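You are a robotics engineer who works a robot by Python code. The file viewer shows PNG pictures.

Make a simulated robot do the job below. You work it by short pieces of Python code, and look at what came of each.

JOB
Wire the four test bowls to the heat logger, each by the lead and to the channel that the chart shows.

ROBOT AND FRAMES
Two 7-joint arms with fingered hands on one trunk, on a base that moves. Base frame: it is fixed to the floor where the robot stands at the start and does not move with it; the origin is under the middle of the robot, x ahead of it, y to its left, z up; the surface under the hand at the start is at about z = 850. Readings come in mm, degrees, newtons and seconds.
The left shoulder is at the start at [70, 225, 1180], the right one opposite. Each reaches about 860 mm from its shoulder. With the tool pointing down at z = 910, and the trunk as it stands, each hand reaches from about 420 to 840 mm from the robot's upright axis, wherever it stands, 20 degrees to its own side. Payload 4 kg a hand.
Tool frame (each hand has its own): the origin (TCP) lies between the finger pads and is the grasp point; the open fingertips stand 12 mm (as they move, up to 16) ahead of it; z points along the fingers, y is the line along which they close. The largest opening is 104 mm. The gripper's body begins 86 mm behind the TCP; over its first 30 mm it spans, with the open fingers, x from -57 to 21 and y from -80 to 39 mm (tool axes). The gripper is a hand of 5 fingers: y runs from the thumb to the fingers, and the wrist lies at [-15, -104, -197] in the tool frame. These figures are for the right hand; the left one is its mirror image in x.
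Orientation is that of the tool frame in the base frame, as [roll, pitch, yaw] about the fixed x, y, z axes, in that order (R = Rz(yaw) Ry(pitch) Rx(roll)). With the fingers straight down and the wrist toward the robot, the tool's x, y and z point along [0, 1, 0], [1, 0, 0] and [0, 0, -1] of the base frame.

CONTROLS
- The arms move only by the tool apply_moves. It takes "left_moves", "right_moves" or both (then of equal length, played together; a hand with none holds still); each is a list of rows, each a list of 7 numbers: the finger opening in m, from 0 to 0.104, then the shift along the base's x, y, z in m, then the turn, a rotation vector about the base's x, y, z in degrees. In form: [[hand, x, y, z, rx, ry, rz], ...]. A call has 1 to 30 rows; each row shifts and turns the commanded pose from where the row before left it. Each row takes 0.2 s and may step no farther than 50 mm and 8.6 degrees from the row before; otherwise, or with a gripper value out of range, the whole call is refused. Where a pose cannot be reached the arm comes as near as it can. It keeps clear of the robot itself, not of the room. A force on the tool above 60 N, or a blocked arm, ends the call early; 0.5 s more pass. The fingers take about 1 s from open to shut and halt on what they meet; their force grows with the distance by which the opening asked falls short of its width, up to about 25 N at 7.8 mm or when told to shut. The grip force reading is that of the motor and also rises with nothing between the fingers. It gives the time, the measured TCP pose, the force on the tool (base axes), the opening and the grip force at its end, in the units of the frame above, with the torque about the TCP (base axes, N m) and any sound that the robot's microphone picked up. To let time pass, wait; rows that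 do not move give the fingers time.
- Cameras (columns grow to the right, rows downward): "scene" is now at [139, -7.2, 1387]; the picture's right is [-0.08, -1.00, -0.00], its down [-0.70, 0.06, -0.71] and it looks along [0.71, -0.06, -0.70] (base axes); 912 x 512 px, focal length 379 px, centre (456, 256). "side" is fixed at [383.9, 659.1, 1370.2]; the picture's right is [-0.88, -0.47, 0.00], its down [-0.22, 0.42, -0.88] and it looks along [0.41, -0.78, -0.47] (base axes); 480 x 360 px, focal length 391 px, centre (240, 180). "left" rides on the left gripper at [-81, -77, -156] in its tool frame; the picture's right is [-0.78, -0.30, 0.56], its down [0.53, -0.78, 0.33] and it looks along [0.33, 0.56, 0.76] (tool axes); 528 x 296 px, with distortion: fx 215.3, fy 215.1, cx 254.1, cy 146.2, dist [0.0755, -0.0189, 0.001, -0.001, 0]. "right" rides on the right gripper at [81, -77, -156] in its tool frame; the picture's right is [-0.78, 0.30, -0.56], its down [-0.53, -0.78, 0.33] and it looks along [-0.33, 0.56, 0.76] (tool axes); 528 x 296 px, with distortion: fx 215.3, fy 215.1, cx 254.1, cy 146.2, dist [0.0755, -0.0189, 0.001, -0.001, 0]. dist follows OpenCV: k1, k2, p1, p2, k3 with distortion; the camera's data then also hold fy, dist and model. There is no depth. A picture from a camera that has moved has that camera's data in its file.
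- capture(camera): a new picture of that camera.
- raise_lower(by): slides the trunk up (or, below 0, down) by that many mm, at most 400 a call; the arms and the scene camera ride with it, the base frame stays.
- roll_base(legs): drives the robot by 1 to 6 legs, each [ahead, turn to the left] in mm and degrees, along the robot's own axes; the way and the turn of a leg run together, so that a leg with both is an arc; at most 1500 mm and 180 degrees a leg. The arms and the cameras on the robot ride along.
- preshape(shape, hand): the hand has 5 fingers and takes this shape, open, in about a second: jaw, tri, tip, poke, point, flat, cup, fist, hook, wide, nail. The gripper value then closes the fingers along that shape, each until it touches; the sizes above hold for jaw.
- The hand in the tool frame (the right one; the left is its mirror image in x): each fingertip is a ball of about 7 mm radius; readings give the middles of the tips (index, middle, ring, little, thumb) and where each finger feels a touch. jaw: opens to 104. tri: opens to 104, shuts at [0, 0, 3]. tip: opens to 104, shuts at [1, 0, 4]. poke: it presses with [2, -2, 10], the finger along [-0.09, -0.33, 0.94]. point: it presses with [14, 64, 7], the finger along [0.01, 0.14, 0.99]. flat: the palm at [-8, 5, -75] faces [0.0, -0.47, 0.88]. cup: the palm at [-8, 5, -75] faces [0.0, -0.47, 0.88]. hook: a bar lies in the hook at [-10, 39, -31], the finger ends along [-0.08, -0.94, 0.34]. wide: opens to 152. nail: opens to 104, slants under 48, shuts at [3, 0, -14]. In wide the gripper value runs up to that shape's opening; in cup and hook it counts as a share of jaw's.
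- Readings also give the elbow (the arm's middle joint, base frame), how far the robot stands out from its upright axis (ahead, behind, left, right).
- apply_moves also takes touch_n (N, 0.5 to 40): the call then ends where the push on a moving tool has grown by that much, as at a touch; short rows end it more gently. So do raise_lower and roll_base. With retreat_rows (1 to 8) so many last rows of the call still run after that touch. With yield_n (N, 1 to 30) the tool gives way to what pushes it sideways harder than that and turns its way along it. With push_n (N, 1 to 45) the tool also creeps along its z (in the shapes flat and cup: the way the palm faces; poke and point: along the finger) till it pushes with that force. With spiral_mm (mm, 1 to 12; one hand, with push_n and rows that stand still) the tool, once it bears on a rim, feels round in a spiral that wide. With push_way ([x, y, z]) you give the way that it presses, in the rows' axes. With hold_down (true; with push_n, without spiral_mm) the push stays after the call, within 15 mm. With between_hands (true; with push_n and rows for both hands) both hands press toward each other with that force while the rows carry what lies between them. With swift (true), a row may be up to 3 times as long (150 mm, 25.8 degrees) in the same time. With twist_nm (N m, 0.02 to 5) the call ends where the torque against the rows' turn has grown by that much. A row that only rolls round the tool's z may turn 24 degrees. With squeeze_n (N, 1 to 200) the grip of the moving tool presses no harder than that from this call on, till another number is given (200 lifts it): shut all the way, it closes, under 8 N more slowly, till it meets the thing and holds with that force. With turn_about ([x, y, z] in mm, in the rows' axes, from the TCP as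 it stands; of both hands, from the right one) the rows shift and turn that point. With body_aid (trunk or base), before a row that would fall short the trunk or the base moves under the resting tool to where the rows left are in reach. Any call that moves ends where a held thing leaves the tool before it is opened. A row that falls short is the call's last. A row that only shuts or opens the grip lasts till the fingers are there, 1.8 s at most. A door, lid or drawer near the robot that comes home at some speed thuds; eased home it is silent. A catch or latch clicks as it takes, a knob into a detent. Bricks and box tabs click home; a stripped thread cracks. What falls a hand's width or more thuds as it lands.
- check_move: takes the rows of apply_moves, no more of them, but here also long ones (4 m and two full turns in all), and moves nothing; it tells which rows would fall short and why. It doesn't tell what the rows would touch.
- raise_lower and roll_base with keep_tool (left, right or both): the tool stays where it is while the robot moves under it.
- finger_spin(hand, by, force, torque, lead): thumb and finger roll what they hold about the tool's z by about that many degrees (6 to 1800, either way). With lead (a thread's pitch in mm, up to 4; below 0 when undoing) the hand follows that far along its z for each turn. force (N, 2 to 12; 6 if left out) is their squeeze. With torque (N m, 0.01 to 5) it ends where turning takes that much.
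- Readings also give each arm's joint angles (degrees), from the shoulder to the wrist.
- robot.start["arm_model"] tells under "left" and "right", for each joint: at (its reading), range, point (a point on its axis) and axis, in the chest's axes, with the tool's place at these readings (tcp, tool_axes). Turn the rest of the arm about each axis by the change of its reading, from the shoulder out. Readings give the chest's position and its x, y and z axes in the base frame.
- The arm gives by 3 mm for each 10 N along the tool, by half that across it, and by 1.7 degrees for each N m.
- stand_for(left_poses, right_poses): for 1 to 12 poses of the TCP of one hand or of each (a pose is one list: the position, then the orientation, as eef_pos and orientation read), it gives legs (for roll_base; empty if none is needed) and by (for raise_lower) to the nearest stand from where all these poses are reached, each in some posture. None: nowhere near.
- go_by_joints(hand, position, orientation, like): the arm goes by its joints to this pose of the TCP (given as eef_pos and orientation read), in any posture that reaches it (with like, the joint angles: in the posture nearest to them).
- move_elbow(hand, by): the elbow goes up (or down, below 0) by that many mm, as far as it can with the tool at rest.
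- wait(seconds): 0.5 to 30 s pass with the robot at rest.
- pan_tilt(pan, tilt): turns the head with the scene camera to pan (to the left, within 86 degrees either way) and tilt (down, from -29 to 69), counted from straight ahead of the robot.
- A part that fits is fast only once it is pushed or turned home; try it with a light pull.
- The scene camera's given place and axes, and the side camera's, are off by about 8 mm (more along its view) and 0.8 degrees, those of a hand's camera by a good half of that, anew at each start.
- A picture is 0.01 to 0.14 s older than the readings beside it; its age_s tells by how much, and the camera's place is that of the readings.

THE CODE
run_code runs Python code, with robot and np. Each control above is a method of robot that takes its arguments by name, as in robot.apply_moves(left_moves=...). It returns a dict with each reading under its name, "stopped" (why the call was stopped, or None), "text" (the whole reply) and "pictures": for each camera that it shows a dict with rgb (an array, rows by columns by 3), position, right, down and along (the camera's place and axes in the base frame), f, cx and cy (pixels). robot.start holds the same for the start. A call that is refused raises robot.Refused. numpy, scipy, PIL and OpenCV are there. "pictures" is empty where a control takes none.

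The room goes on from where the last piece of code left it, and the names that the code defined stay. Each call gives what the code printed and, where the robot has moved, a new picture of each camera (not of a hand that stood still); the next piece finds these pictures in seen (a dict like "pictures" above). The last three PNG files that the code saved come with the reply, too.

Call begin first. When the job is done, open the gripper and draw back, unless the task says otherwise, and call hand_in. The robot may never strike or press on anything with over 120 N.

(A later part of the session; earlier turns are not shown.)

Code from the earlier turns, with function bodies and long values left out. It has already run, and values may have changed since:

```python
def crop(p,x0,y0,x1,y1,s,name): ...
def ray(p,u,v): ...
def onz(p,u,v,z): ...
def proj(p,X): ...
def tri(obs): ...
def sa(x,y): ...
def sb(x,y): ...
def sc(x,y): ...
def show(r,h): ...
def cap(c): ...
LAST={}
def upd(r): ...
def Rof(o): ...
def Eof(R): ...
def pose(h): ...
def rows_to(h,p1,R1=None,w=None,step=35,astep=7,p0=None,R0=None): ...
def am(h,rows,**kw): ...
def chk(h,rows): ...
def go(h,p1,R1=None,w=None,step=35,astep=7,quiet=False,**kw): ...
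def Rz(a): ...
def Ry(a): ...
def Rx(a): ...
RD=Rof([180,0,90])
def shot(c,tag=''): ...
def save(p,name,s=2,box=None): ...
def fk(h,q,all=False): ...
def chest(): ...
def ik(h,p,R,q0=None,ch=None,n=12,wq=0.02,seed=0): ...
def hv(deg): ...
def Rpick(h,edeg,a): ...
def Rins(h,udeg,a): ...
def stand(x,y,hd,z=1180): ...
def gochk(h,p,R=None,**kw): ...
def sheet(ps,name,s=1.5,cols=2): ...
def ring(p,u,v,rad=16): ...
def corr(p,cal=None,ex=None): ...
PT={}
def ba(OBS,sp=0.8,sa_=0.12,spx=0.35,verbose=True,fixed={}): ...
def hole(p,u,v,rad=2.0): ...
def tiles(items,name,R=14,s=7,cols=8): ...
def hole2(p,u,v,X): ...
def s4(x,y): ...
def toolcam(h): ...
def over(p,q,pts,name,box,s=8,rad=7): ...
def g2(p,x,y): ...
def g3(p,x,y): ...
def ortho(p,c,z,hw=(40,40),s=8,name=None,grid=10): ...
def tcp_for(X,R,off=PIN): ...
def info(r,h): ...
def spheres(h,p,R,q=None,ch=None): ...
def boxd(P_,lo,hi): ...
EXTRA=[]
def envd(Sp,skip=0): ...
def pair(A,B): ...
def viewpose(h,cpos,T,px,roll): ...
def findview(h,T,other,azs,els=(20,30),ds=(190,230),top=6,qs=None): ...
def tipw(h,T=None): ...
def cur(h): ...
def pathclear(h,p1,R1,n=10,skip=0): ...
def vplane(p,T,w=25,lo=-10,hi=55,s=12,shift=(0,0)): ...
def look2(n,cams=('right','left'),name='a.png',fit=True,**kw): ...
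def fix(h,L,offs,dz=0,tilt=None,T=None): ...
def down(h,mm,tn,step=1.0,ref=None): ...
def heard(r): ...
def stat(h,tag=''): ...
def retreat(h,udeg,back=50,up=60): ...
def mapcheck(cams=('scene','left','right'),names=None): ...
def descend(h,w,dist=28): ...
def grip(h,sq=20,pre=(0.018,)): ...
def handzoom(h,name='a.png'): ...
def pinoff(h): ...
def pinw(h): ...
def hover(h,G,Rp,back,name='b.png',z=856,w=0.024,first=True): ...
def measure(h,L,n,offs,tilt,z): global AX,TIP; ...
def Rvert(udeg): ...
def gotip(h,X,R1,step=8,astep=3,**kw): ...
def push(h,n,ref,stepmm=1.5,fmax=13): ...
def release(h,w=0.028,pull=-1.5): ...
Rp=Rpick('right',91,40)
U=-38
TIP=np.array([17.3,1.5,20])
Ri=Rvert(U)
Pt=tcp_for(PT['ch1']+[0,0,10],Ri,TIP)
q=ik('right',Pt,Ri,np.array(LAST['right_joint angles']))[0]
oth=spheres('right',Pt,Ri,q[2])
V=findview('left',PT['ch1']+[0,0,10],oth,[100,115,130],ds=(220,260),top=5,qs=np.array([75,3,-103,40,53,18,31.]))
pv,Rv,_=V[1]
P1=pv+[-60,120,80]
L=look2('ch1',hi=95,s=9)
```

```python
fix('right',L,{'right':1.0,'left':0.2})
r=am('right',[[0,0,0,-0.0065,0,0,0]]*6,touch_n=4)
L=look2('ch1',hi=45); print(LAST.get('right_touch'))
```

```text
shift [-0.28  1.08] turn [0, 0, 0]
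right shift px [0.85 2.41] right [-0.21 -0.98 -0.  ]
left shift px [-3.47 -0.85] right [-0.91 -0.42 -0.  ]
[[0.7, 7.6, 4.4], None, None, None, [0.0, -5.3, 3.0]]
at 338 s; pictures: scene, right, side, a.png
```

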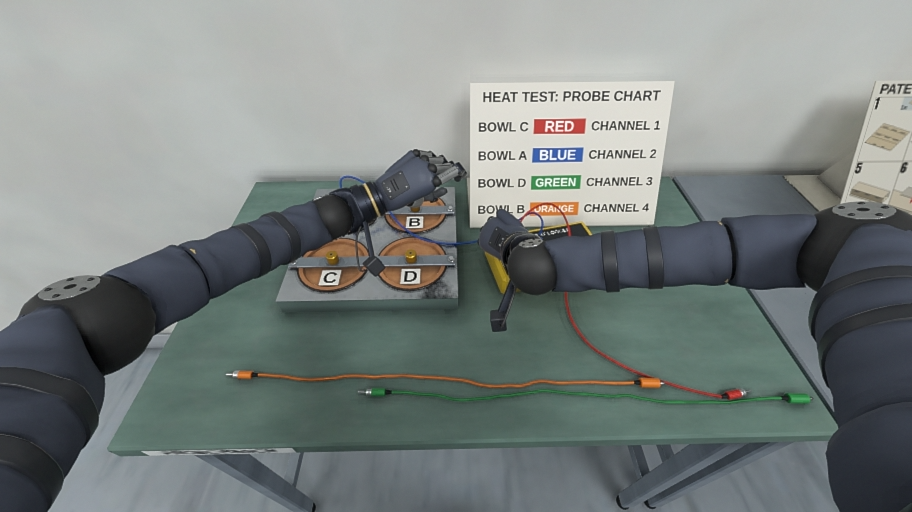

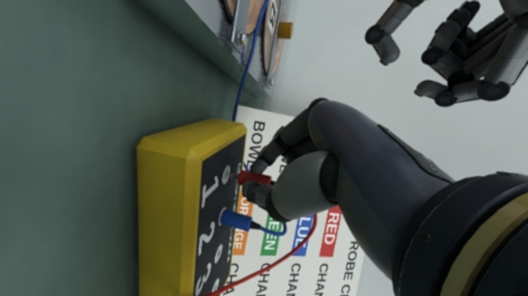

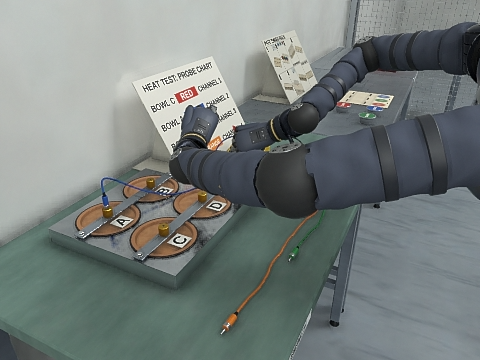

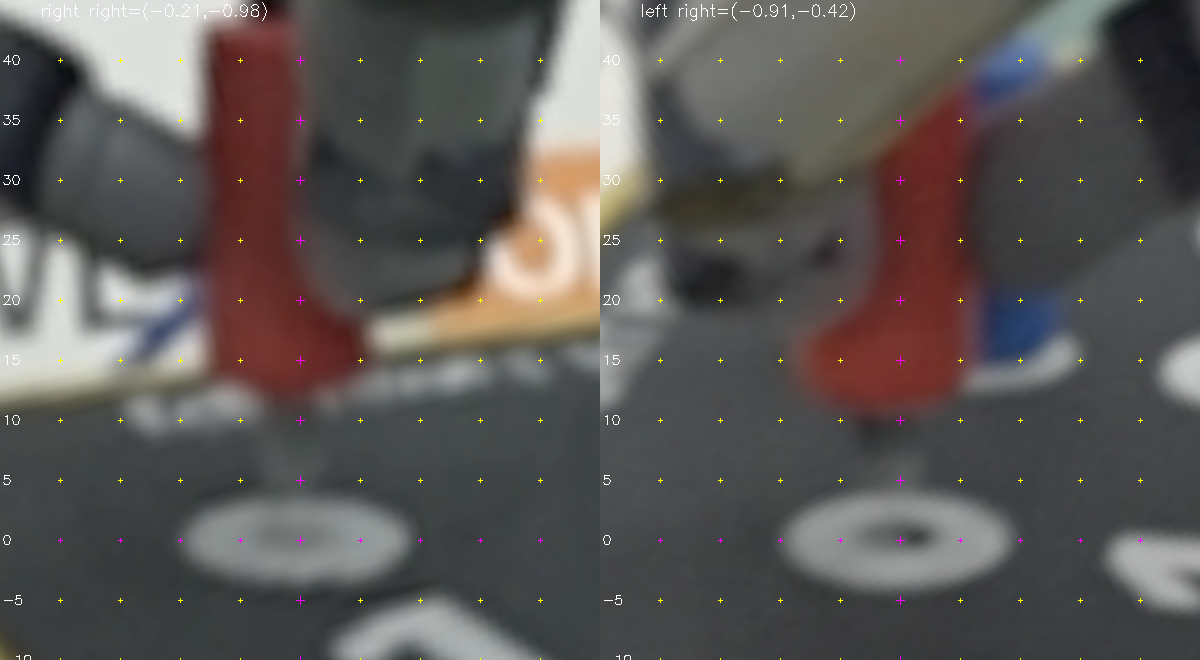

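```python
fix('right',L,{'right':-0.4,'left':-0.8})
r=down('right',12,4,ref='ch1')
push('right',10,'ch1',fmax=11.5)
L=look2('ch1',hi=45,fit=False)
```

```text
shift [-0.77 -0.24] turn [0, 0, 0]
STOP stopped in row 10 (right hand): the force on the tool changed by as much as was asked; the commanded pose now lies on the row's line, as far along as the tool got
tip [-0.56  1.98 -1.88] F [0.71, 1.11, 1.47] M [0.03, -0.01, 0.0] w 11.3 20.0 touch [[-0.6, 7.9, 3.9], None, None, None, [-1.2, -5.4, 3.5]] []
tip [-0.4  1.8 -1.9] F [1.04, 1.77, 2.73] w 11.3 20.3 [[-0.9, 7.9, 4.0], [-0.4, -6.0, 3.0]] []
tip [-0.9  2.4 -2.4] F [0.56, 1.69, 4.22] w 11.3 20.2 [[0.3, 8.5, 4.8], [-1.2, -5.5, 2.5]] []
tip [-2.6  2.9 -2.8] F [0.35, 1.89, 6.14] w 11.3 19.6 [[0.4, 8.1, 4.2], [-0.3, -5.4, 2.6]] []
tip [-0.7  1.5 -3. ] F [0.17, 1.79, 7.27] w 11.3 19.9 [[0.3, 7.9, 4.8], [-1.2, -4.2, 3.1]] []
tip [-2.9  3.2 -4.8] F [-0.53, 1.62, 8.68] w 11.3 19.7 [[-0.2, 7.5, 4.1], [-1.4, -5.2, 2.3]] []
tip [-0.6  1.9 -6.5] F [-0.17, 1.13, 10.09] w 11.3 20.5 [[-0.5, 7.6, 4.2], [-1.3, -5.1, 3.4]] []
tip [-1.   1.8 -8.7] F [-0.68, 0.5, 8.15] w 11.2 20.0 [[0.3, 7.0, 3.7], [0.6, -5.4, 2.9]] ['heard: snap']
right shift px [0. 0.] right [-0.21 -0.98 -0.  ]
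left shift px [0. 0.] right [-0.91 -0.42 -0.  ]
at 350 s; pictures: scene, right, side, a.png
```

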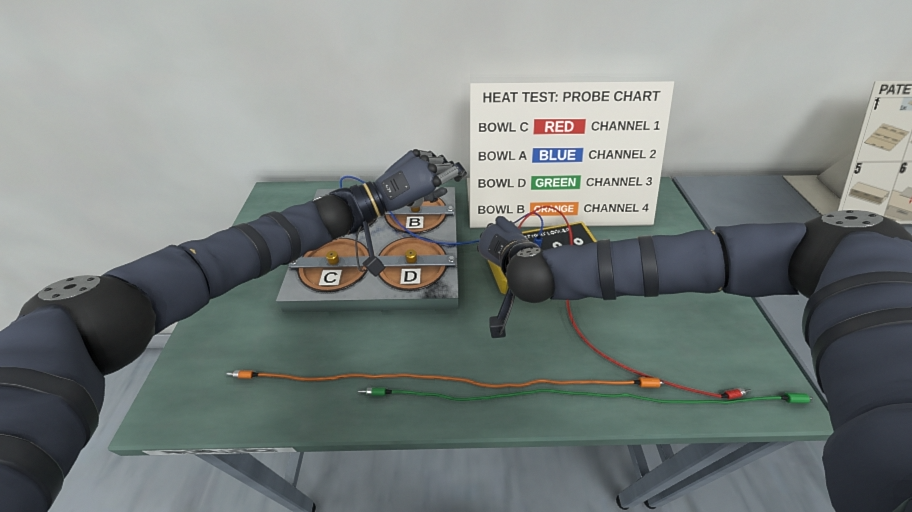

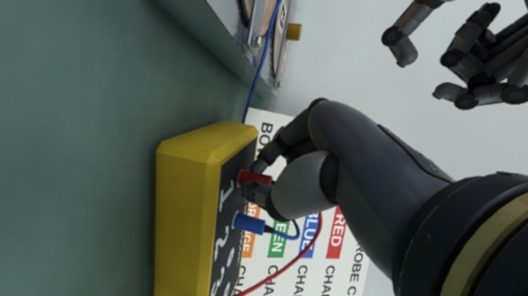

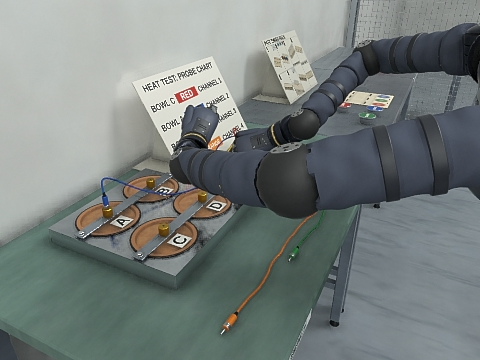

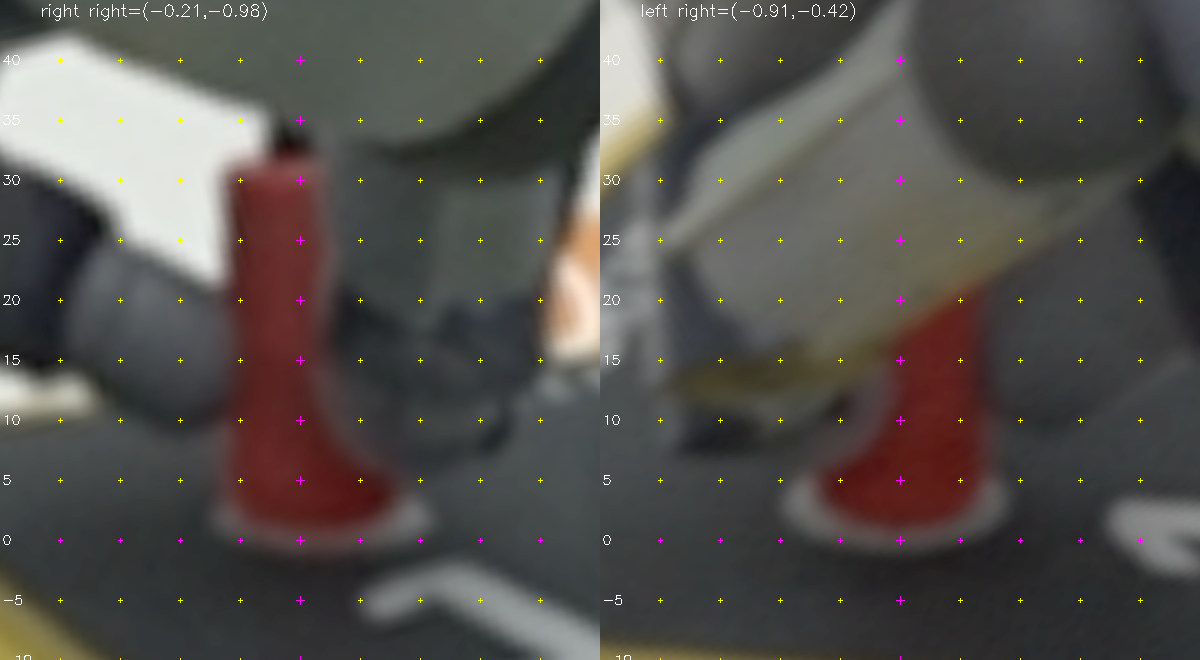

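```python
release('right',w=0.026)
retreat('right',U,up=80)
L=look2('ch1',hi=55,fit=False)
go('left',P1,Rv); go('left',[740,200,1120],RD)
go('right',[700,-420,1120],RD)
s=shot('scene'); save(s,'b.png',3,(460,170,860,440))
```

```text
z 917.7 F [0.58, 0.46, 5.07] []
z 918.4 F [1.07, 1.44, -0.16] []
z 917.5 F [0.91, 0.57, -4.43] []
[] pos [837.3, -208.8, 918.6] F [-0.17, 0.4, 0.17] w 28.5 0.1 touch None []
right at [ 789.9 -170.7 1025.1] err 1.9 mm 0.1 deg F [-0.6, -0.2, -0.2] w 28.5 J [83.7, 43.3, -98.5, 122.0, 19.0, -80.6, 31.1]
right shift px [0. 0.] right [-0.31 -0.95 -0.  ]
left shift px [0. 0.] right [-0.91 -0.42 -0.  ]
left at [ 828.2   25.5 1114.4] err 0.9 mm 0.2 deg F [-0.2, 0.0, -0.2] w 27.4 J [80.1, 37.7, -95.9, 79.1, 26.2, 37.9, 27.1]
left at [ 740.4  199.4 1118.9] err 1.3 mm 0.1 deg F [0.9, -0.1, 0.2] w 27.4 J [107.1, 50.6, -99.5, 104.8, 74.5, -64.7, 48.8]
right at [ 700.6 -421.3 1118.5] err 2.1 mm 0.3 deg F [0.2, -0.7, 1.2] w 28.5 J [88.4, 94.1, -73.2, 126.9, 73.7, -75.1, 45.0]
at 369 s; pictures: scene, right, left, side, a.png, b.png
```

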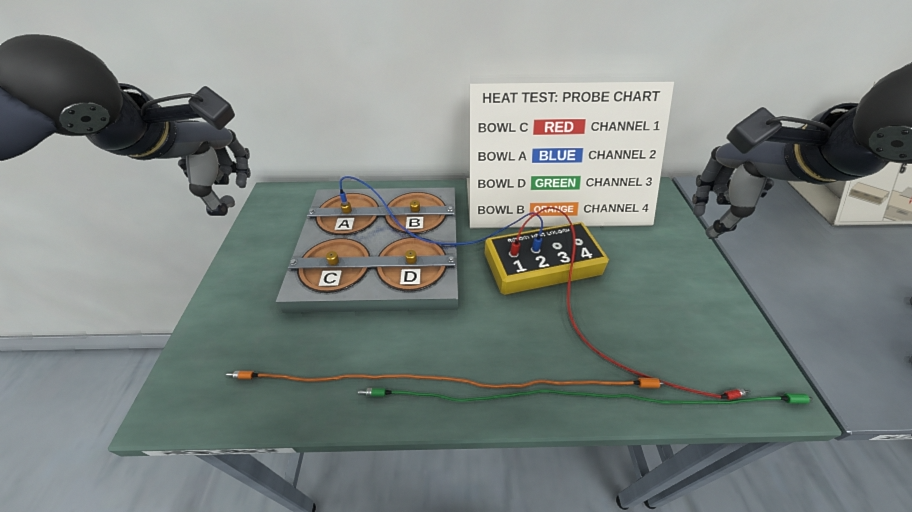

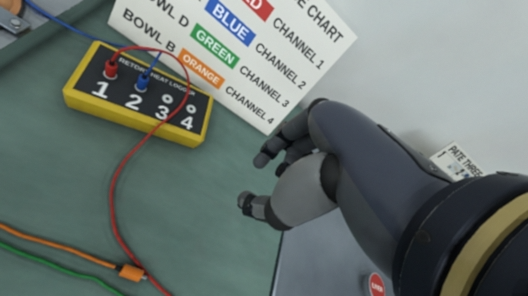

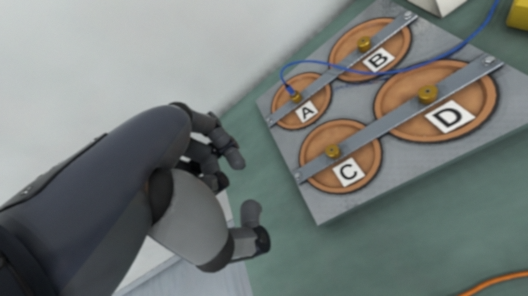

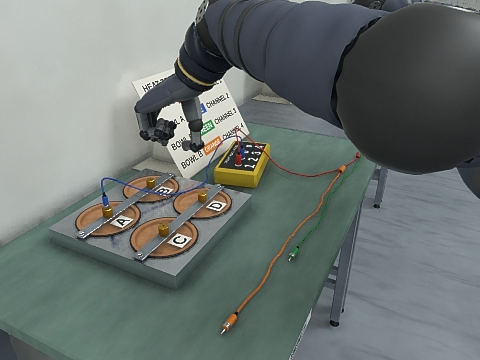

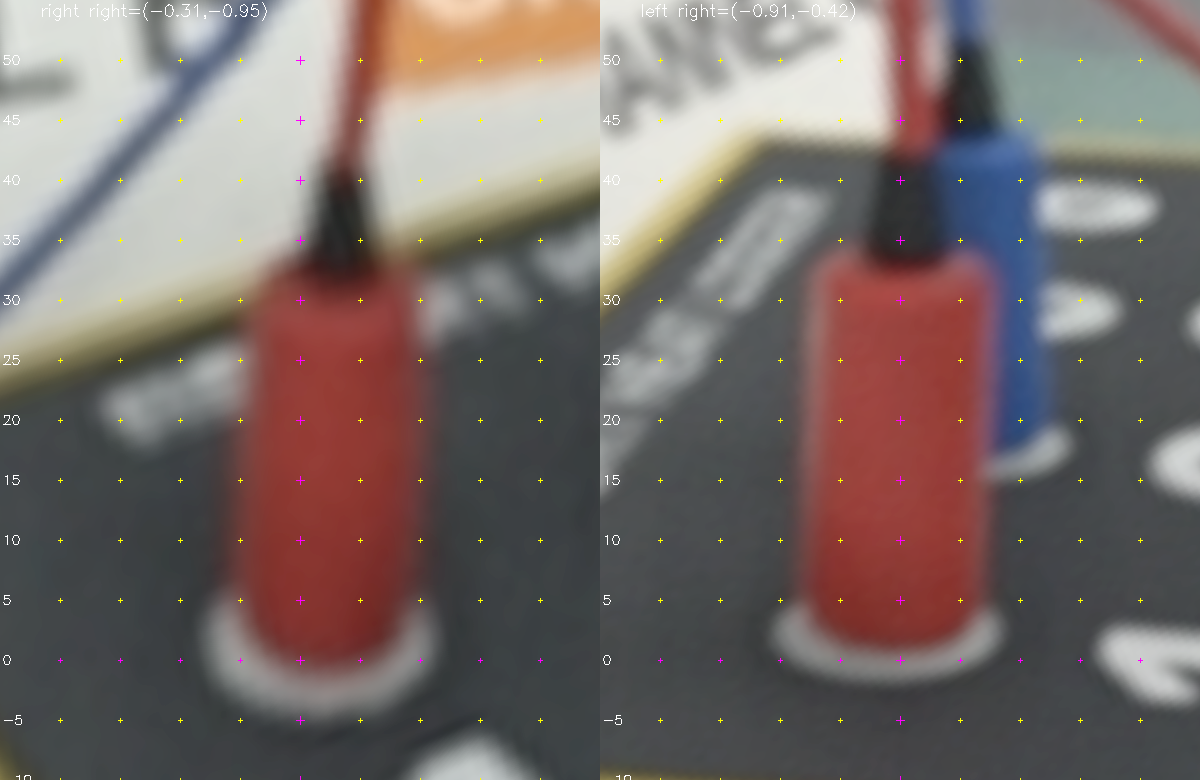

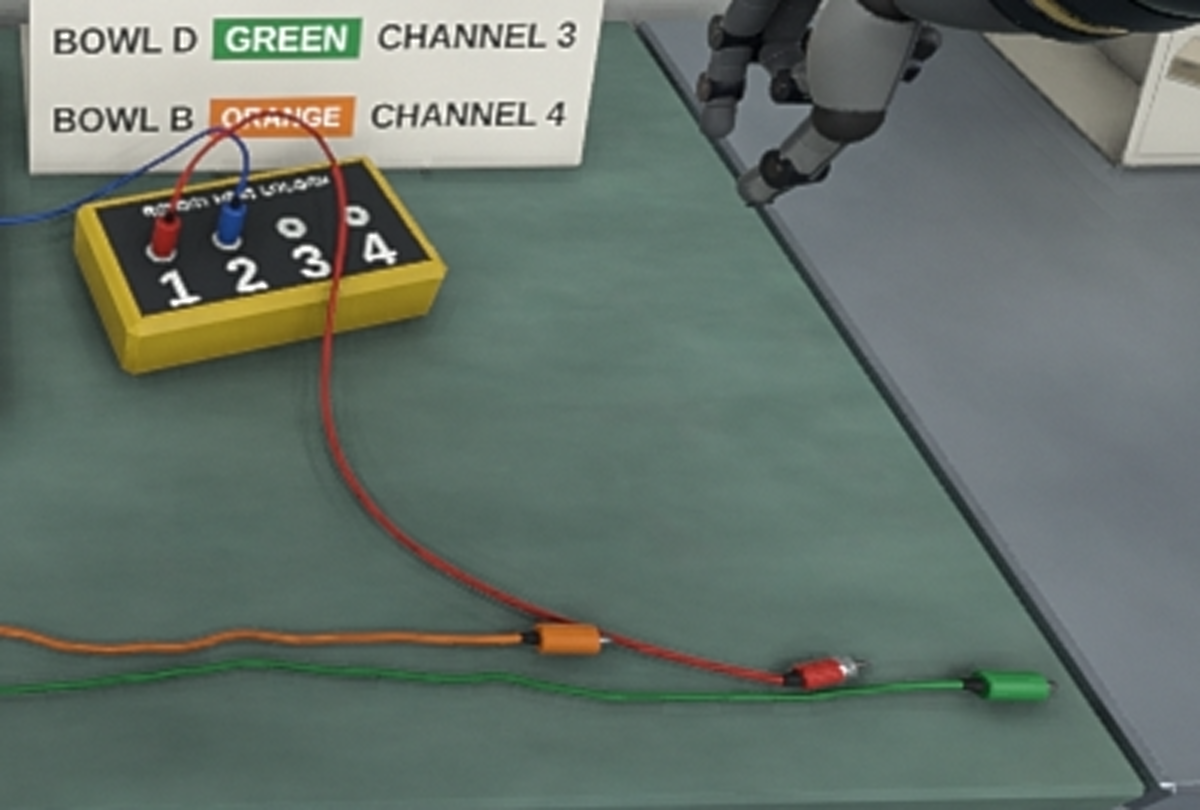

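```python
r=upd(robot.roll_base(legs=[[0,-22]])); print(r['robot x, y, heading'],r['left_eef_pos'],r['right_eef_pos'])
gochk('right',[640,-580,1020],RD); gochk('right',[630,-600,920],RD); upd(robot.wait(seconds=0.5)); print(LAST['right_elbow'])
p=shot('right'); ortho(p,(590,-520),856,(45,125),s=6,name='a.png')
```

```text
[197.5, -98.7, -11.8] [814.1, -30.1, 1119.6] [539.7, -589.3, 1118.6]
right at [ 640.4 -579.6 1018.1] err 2.0 mm 0.2 deg F [-0.3, -0.5, -0.4] w 28.5 J [77.3, 79.6, -80.3, 108.6, 74.0, -52.8, 21.5]
right at [ 631.9 -600.9  921.3] err 2.5 mm 0.3 deg F [-0.4, -0.2, -0.1] w 28.5 J [66.4, 78.5, -84.8, 102.8, 67.9, -37.9, 21.3]
[235.6, -663.4, 1208.0]
at 375 s; pictures: scene, right, left, side, a.png
```

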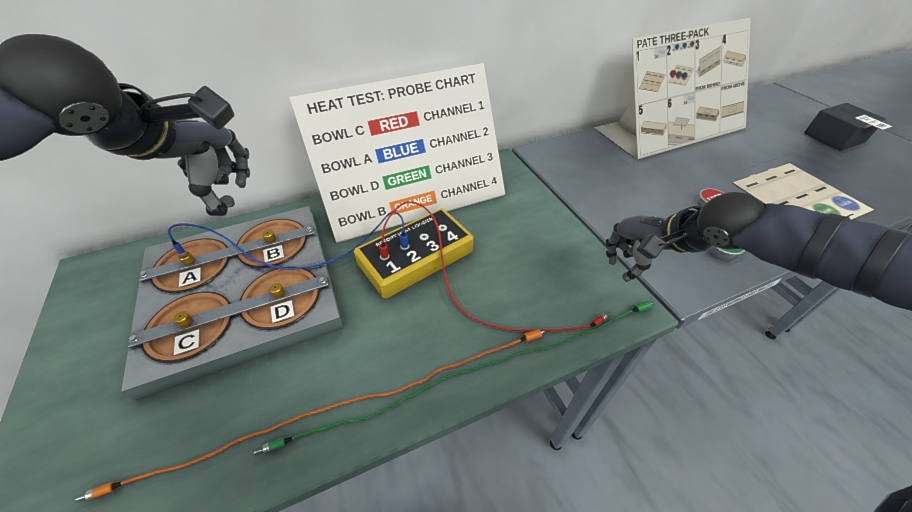

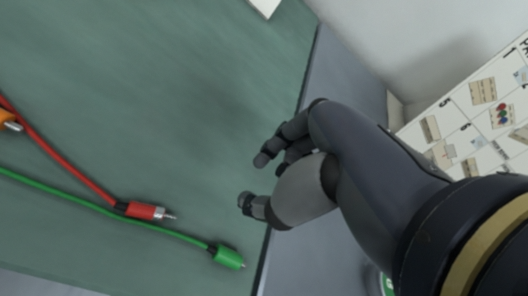

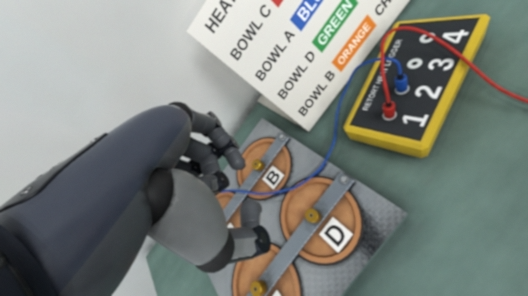

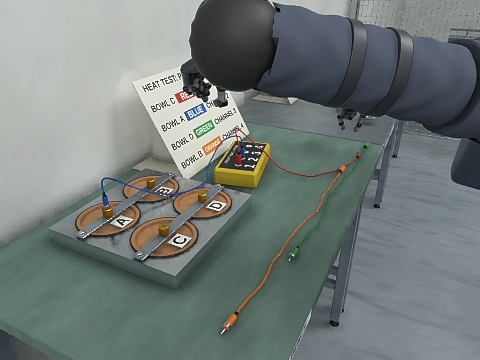

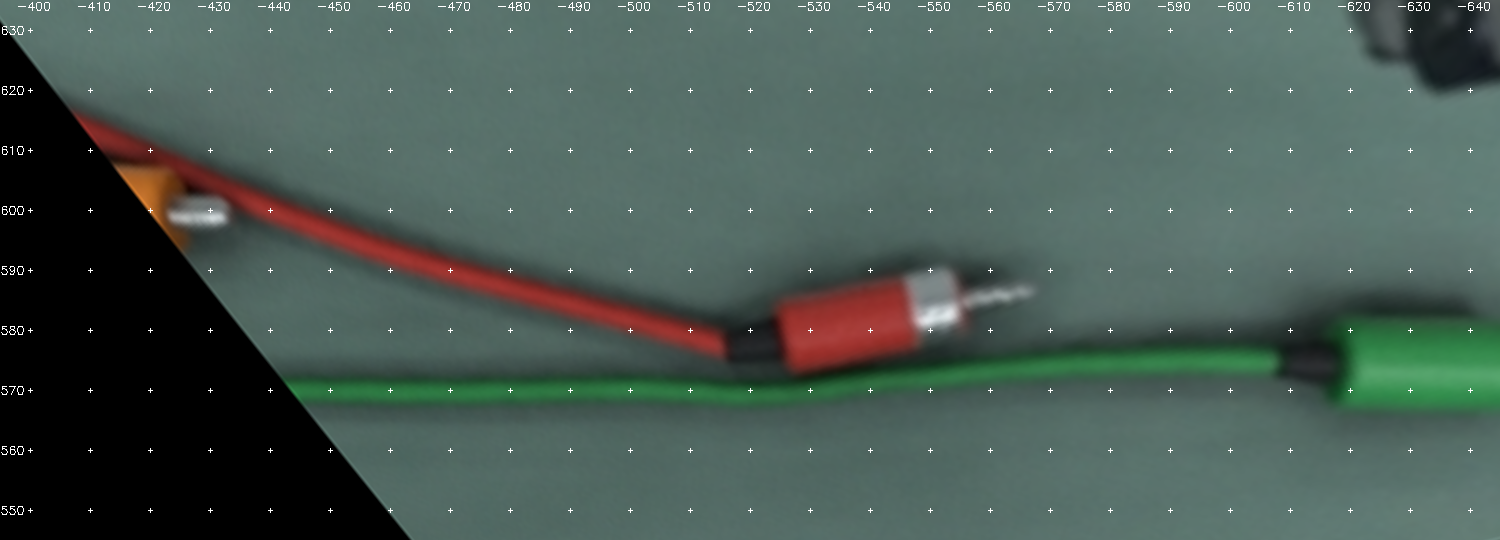

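```python
R_=Rz(13)@RD
go('right',tcp_for([582,-540,900],R_),R_,w=0.006)
go('right',tcp_for([582,-540,880],R_),R_,step=10); print(LAST['right_fingertips'])
r=am('right',[[0.006,0,0,-0.002,0,0,0]]*10,touch_n=2.5); print(pinw('right'),r.get('right_touch'),r['right_ft_force'])
handzoom('right')
```

```text
right at [ 581.7 -540.4  905. ] err 1.5 mm 0.5 deg F [0.7, 0.1, 0.0] w 8.6 J [62.3, 83.0, -86.6, 113.5, 68.6, -33.1, 13.4]
right at [ 583.1 -540.   881.8] err 2.0 mm 0.3 deg F [-0.2, -0.1, -0.1] w 4.3 J [59.8, 81.3, -87.7, 111.8, 64.4, -29.9, 15.9]
[[1.3, 10.4, 4.7], [-7.7, -4.0, -46.9], [-24.8, -7.1, -55.5], [-37.5, -7.8, -63.1], [0.2, -10.9, 2.6]]
STOP stopped in row 10 (right hand): the force on the tool changed by as much as was asked; the commanded pose now lies on the row's line, as far along as the tool got
[ 582.04 -537.5   861.1 ] [[1.7, 5.6, 7.0], None, None, None, [0.6, -6.1, 7.0]] [-0.1, 0.5, 1.1]
at 379 s; pictures: scene, right, side, a.png
```

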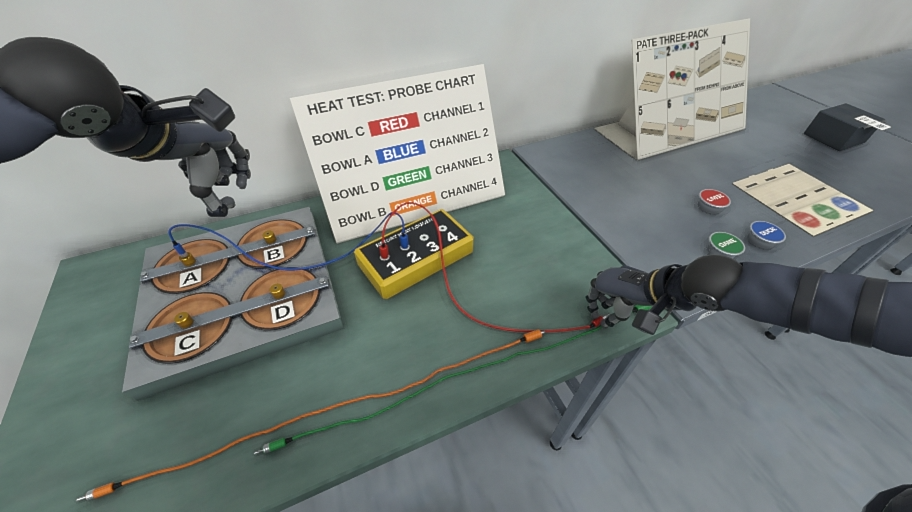

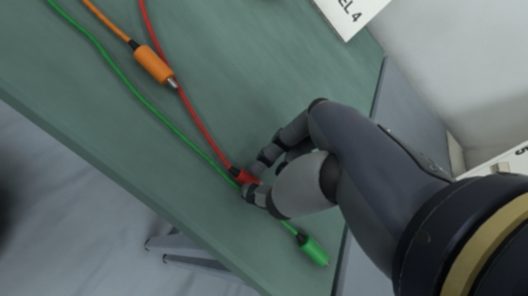

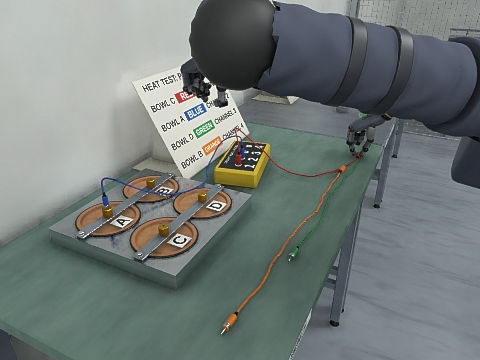

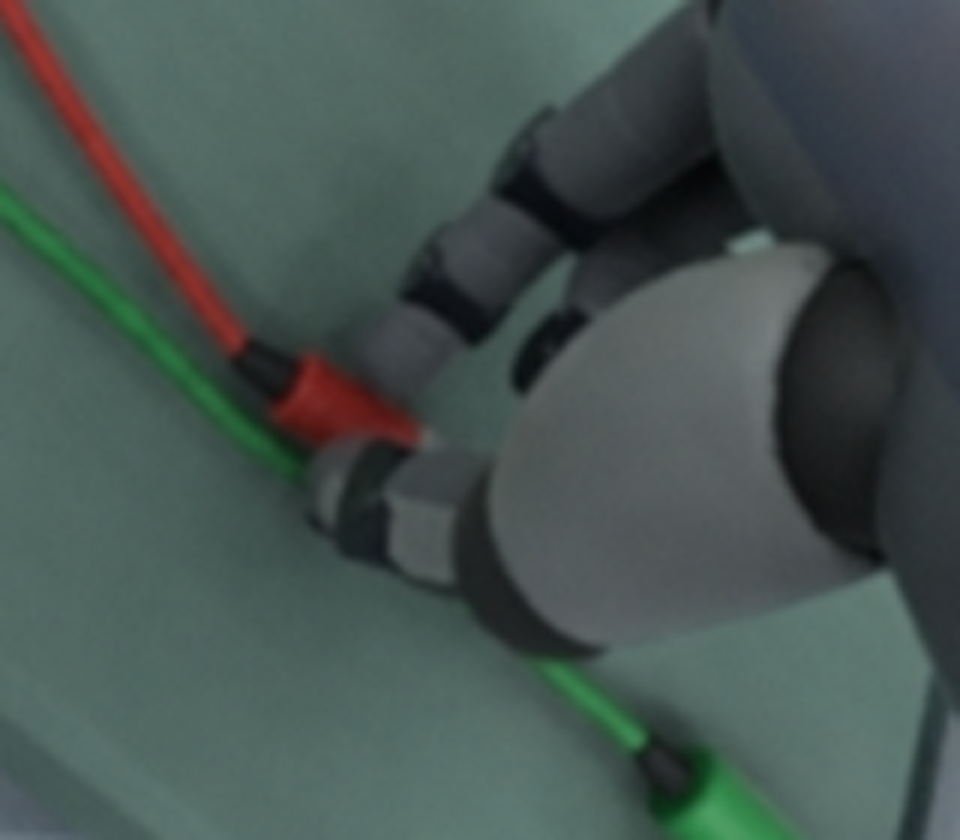

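```python
r=am('right',[[0.006,0,0,0.0015,0,0,0]]+[[0.006,0.005,0.001,0,0,0,0]]*5); print(pinw('right'),r.get('right_touch'),r['right_ft_force'])
handzoom('right')
```

```text
[ 606.54 -534.49  864.2 ] [[1.2, 3.4, 6.8], None, None, None, [-0.5, -6.5, 7.1]] [0.2, 0.1, 1.5]
at 381 s; pictures: scene, right, side, a.png
```

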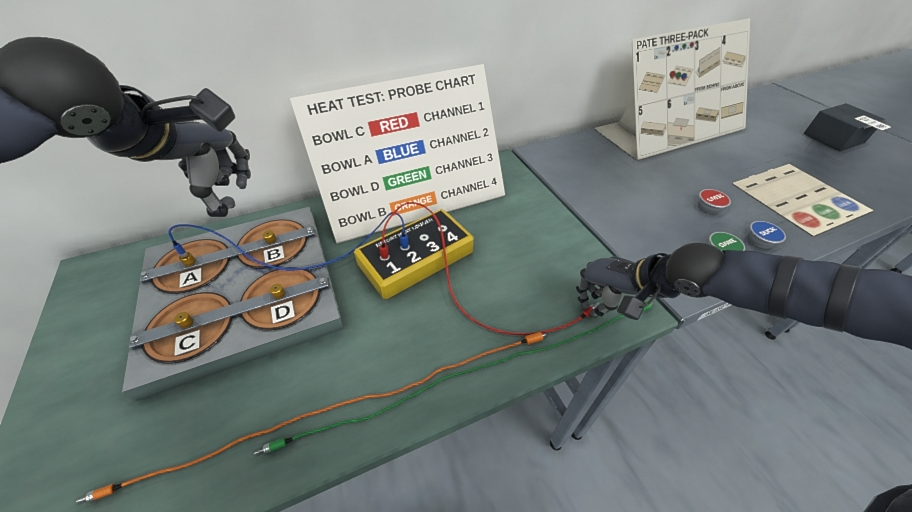

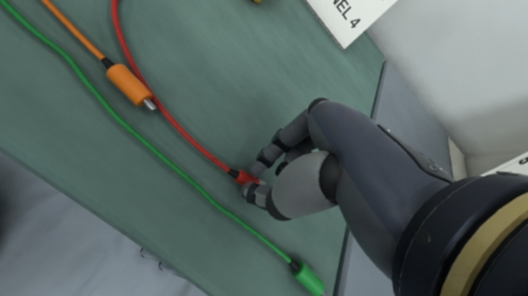

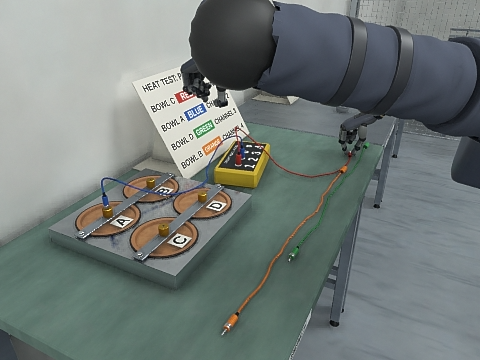

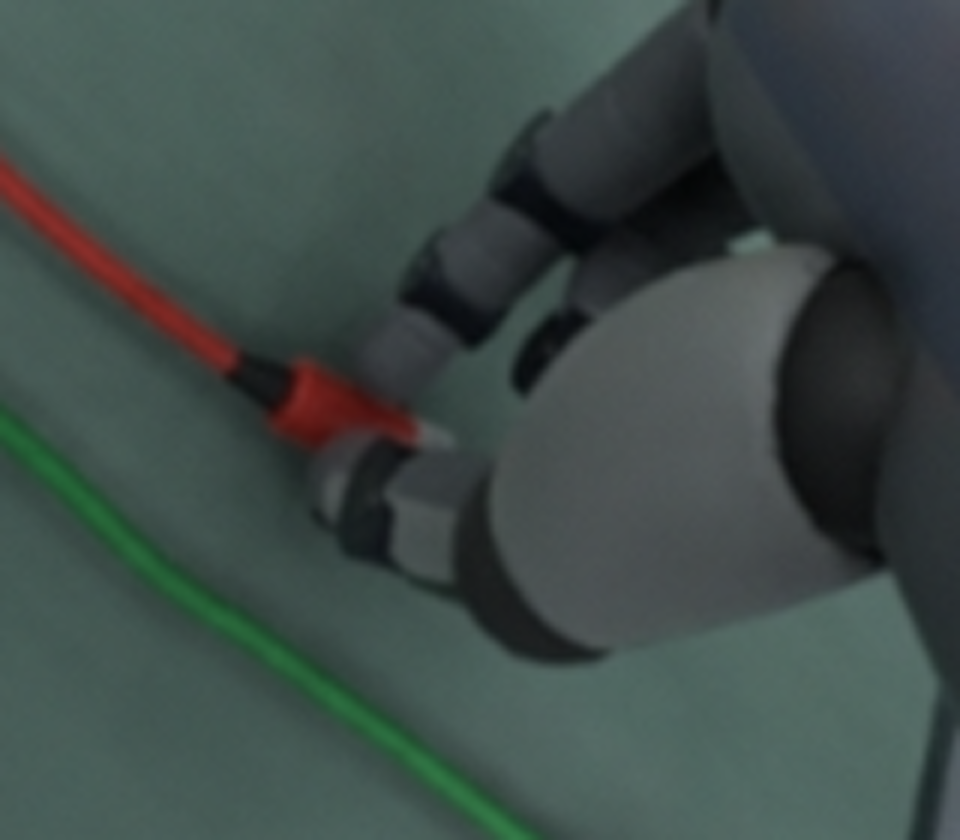

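```python
r=am('right',[[0.006,0.007,0,-0.0001,0,0,-0.3]]*11); print(pinw('right'),r.get('right_touch'),r['right_ft_force'])
r=am('right',[[0.012,0,0,0,0,0,0],[0.016,0,0,0,0,0,0],[0.016,0,0,0,0,0,0],[0.022,0,0,0,0,0,0],[0.028,0,0,0,0,0,0],[0.028,0,0,0,0,0,0]]); stat('right')
r=am('right',[[0.028,0,0,0.012,0,0,0]]*4)
go('right',[710,-590,930],RD); upd(robot.wait(seconds=1.5))
p=shot('right'); ortho(p,(660,-500),856,(80,125),s=5,name='a.png')
```

```text
[ 682.46 -533.11  860.8 ] [[-0.2, 4.6, 6.6], None, None, None, [1.3, -6.3, 6.4]] [-0.7, -0.1, 2.0]
 pos [684.0, -532.3, 863.7] F [0.06, 0.16, 0.05] w 26.8 0.0 touch None []
right at [ 712.6 -591.6  930.1] err 3.1 mm 0.4 deg F [-0.3, 0.8, -0.2] w 26.8 J [72.2, 65.4, -85.9, 89.1, 71.6, -42.1, 18.7]
at 390 s; pictures: scene, right, side, a.png
```

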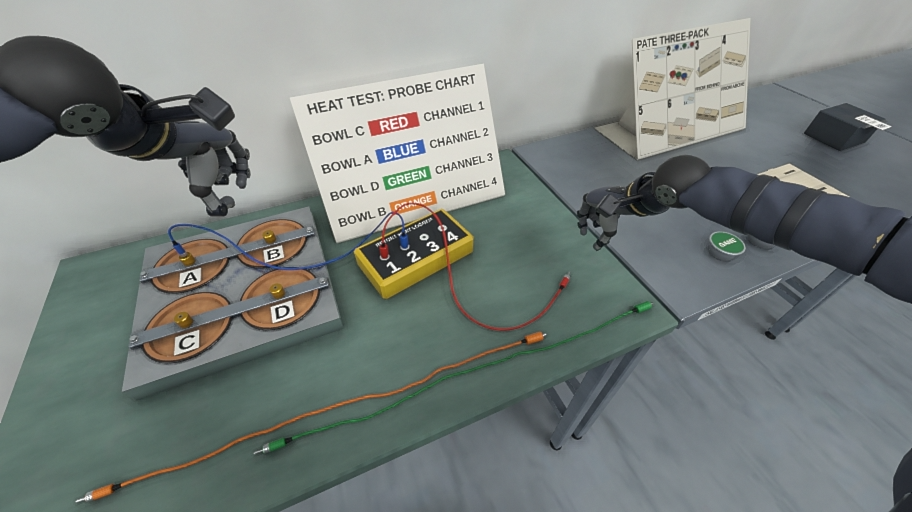

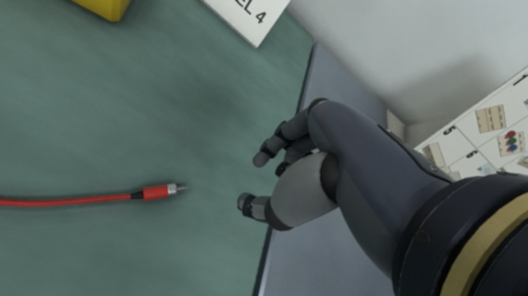

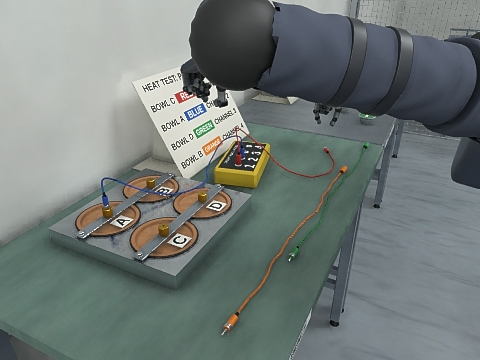

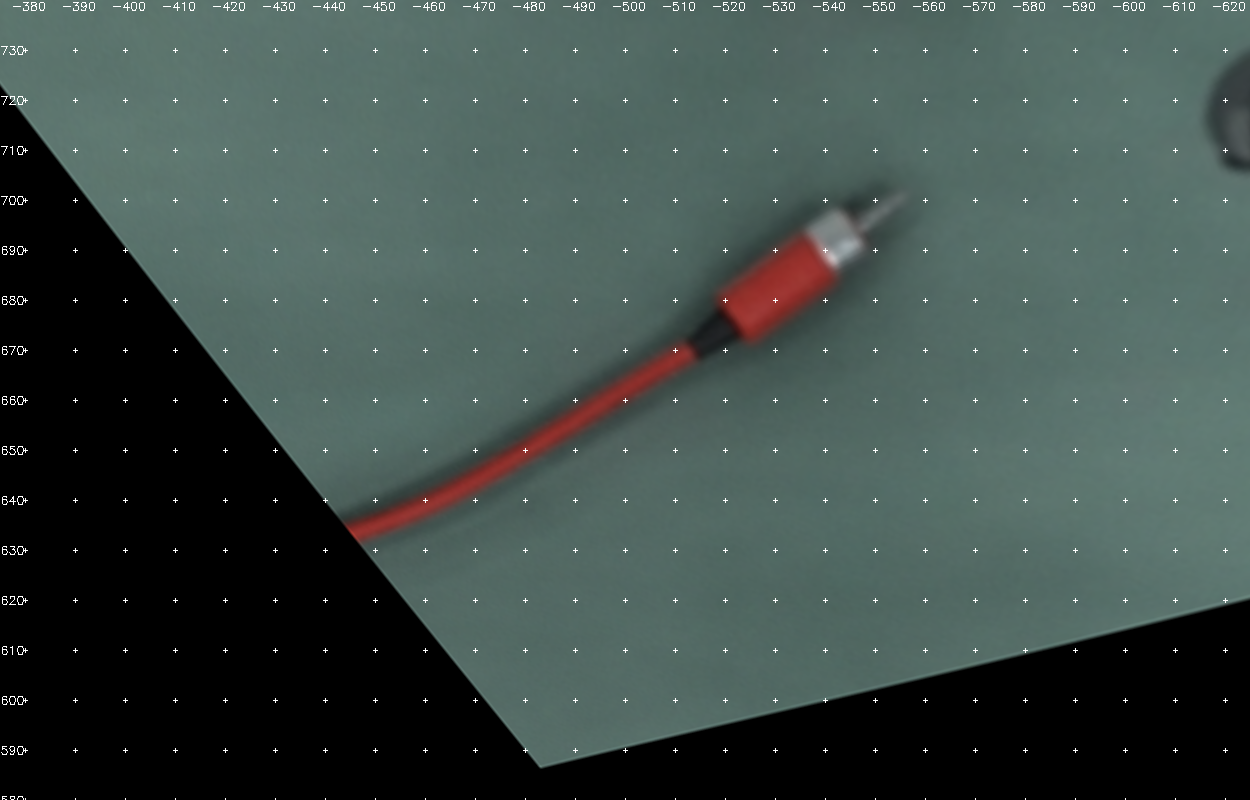

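```python
go('right',[640,-660,1100],RD)
Rp=Rpick('left',-54,35); G=np.array([685.8,-534,858]); Pt=tcp_for(G,Rp,pinoff('left'))
ql=np.array([58,-12,-90,55,14,-54,119.])
for x,y,hd,z in [(197,-99,-25,1240),(197,-99,-35,1240),(197,-99,-35,1200),(197,-99,-45,1220),(197,-200,-25,1240)]:
    ch=stand(x,y,hd,z); q=ik('left',Pt,Rp,ql,ch)[0]; print(x,y,hd,z,q,envd(spheres('left',Pt,Rp,q[2],ch),5))
```

```text
right at [ 637.  -659.5 1099.9] err 3.0 mm 0.2 deg F [0.7, 0.0, 0.5] w 26.8 J [83.9, 80.8, -73.6, 95.0, 88.6, -63.4, 2.2]
197 -99 -25 1240 (np.float64(26.2), 0, array([ 59., -23., -90.,  39.,  12., -76., 150.]), array([ 522., -165., 1086.])) (17, 'table')
197 -99 -35 1240 (np.float64(0.0), 5, array([ 52., -18., -68.,  41.,  -8., -84., 145.]), array([ 517., -194., 1056.])) (17, 'table')
197 -99 -35 1200 (np.float64(0.0), 7, array([ 54., -16., -67.,  49.,  -6., -90., 142.]), array([ 533., -189., 1021.])) (17, 'table')
197 -99 -45 1220 (np.float64(0.0), 17, array([ 43.,  -6., -51.,  62., -21., -94., 136.]), array([ 532., -188.,  989.])) (17, 'table')
197 -200 -25 1240 (np.float64(0.0), 11, array([ 38., -12., -64.,  65., -20., -89., 134.]), array([ 506., -189.,  996.])) (17, 'table')
at 392 s; pictures: scene, right, side
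```

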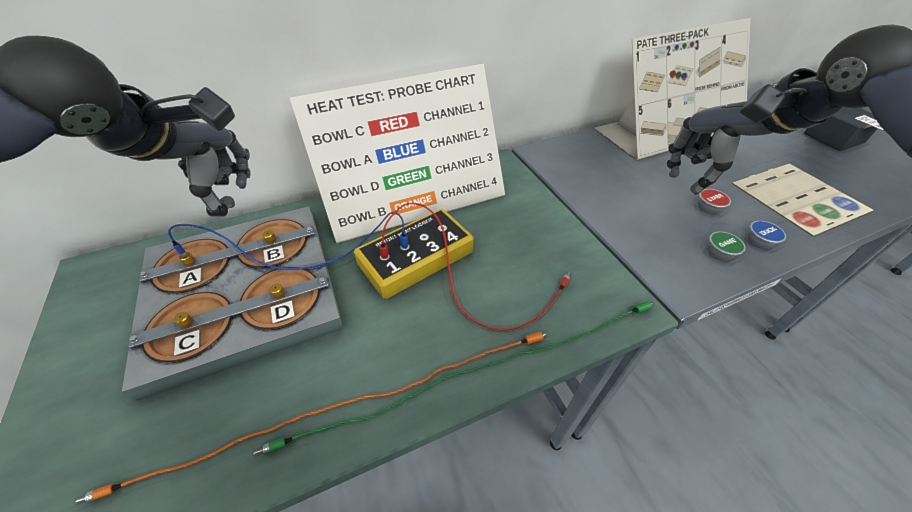

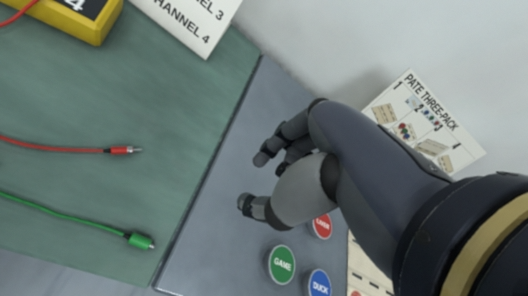

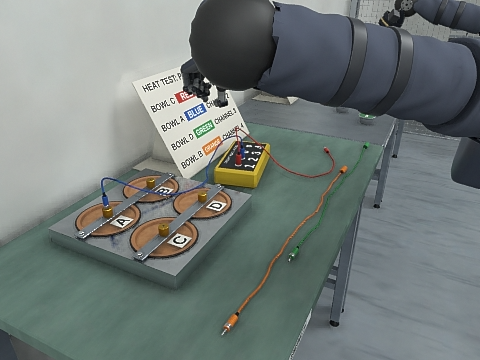

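```python
go('left',[760,-30,1120],RD)
r=upd(robot.roll_base(legs=[[0,-33],[40,0]])); print(r['stopped'],r['robot x, y, heading'],r['left_eef_pos'],r['right_eef_pos'])
P1=tcp_for(G+[-20,30,170],Rp,pinoff('left')); print(pathclear('left',P1,Rp))
if gochk('left',P1,Rp,w=0.024): hover('left',G,Rp,hv(-54))
```

```text
left at [ 759.9  -32.5 1120.5] err 2.6 mm 0.1 deg F [0.1, -0.3, 0.4] w 27.4 J [112.2, 47.5, -102.9, 117.1, 68.1, -80.8, 83.5]
None [226.8, -125.6, -44.7] [738.0, -372.8, 1118.2] [295.6, -834.1, 1099.5]
((151, 'table'), 277)
left at [ 669.2 -507.8 1015.4] err 1.4 mm 0.4 deg F [-1.1, -0.6, -0.1] w 24.0 J [85.3, 9.6, -97.2, 94.7, 45.3, -112.6, 172.8]
left at [ 679.2 -526.   915.6] err 1.9 mm 0.4 deg F [-0.2, 1.0, -0.1] w 24.0 J [74.1, 6.3, -101.3, 82.6, 34.5, -103.3, 172.4]
left at [ 690.9 -538.   867.4] err 2.1 mm 0.3 deg F [0.5, 0.0, 0.0] w 24.0 J [65.0, 4.0, -95.8, 72.7, 24.2, -99.6, 167.2]
pinch [ 686.99 -533.07  880.93] elbow [650.1, -222.4, 1101.2]
at 402 s; pictures: scene, right, left, side, b.png
```

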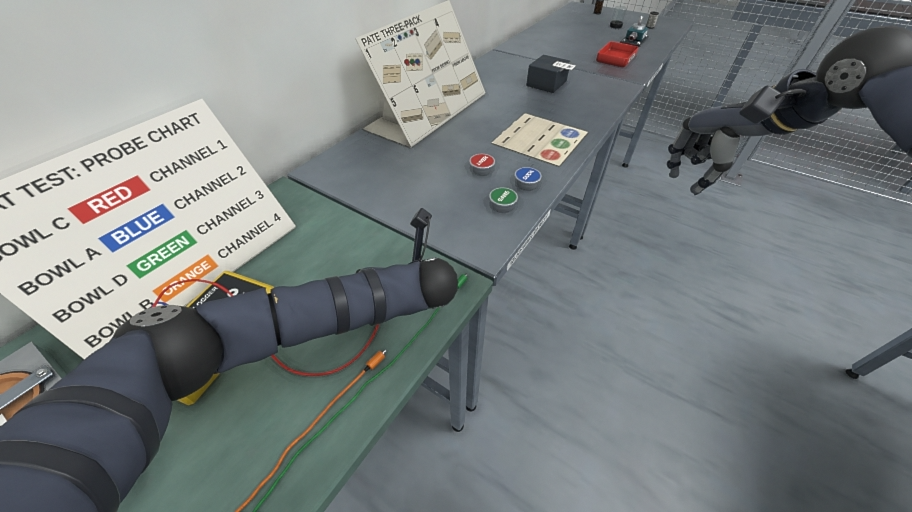

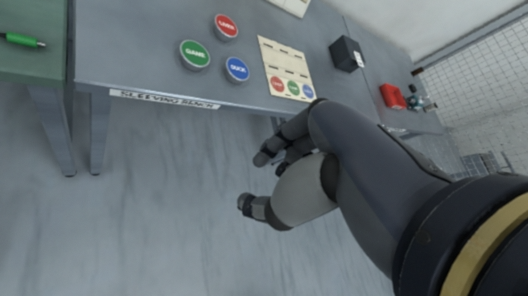

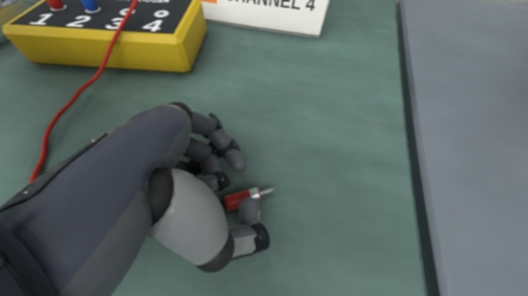

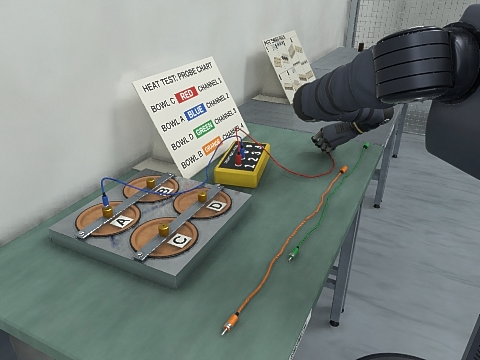

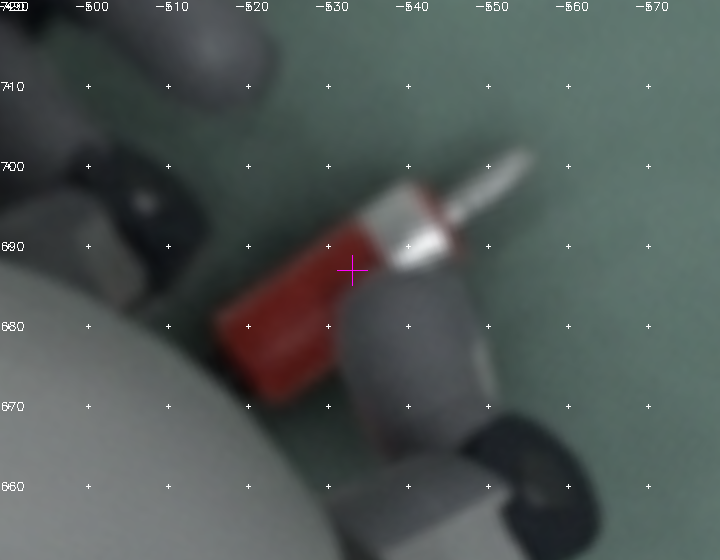

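```python
def nailpick(h,dxy):
    am(h,[[0.024,dxy[0]/1000,dxy[1]/1000,0,0,0,0]])
    r=am(h,[[0.024,0,0,-0.005,0,0,0]]*2+[[0.024,0,0,-0.0015,0,0,0]]*14,touch_n=3); print(pinw(h),r.get(h+'_touch'),r[h+'_ft_force'])
    handzoom(h,'b.png')
    r=am(h,[[0.0,0,0,0,0,0,0]]*5,squeeze_n=5,push_n=3,push_way=[0,0,-1]); print(pinw(h),r[h+'_gripper_width'],r[h+'_grasp_force'],r.get(h+'_touch'),r[h+'_ft_force'])
    handzoom(h)
def naillift(h):
    r=am(h,[[0.0,0,0,0,0,0,0]]*3,squeeze_n=10); print(r[h+'_grasp_force'],r.get(h+'_touch'),r[h+'_ft_force'])
    r=am(h,[[0.0,0,0,0.004,0,0,0]]*3); print(r[h+'_grasp_force'],r.get(h+'_touch'),r[h+'_ft_force'])
    r=am(h,[[0.0,0,0,0,0,0,0]]*5,squeeze_n=20); print(r[h+'_grasp_force'],r.get(h+'_touch'),r[h+'_ft_force'])
    r=am(h,[[0.0,0,0,0.008,0,0,0]]*4); print(r[h+'_grasp_force'],r.get(h+'_touch'),r[h+'_ft_force'])
    handzoom(h)
nailpick('left',(-2.3,1))
```

```text
STOP stopped in row 12 (left hand): the force on the tool changed by as much as was asked; the commanded pose now lies on the row's line, as far along as the tool got
[ 685.49 -534.37  861.53] [None, [9.6, 0.8, -23.5], None, None, None] [0.2, -0.3, 1.4]
[ 685.25 -534.78  861.12] 5.1 4.9 [[-2.0, 2.9, -9.2], None, None, None, [-0.6, -8.0, -9.8]] [1.4, 0.7, 3.3]
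at 408 s; pictures: scene, left, side, b.png, a.png
```

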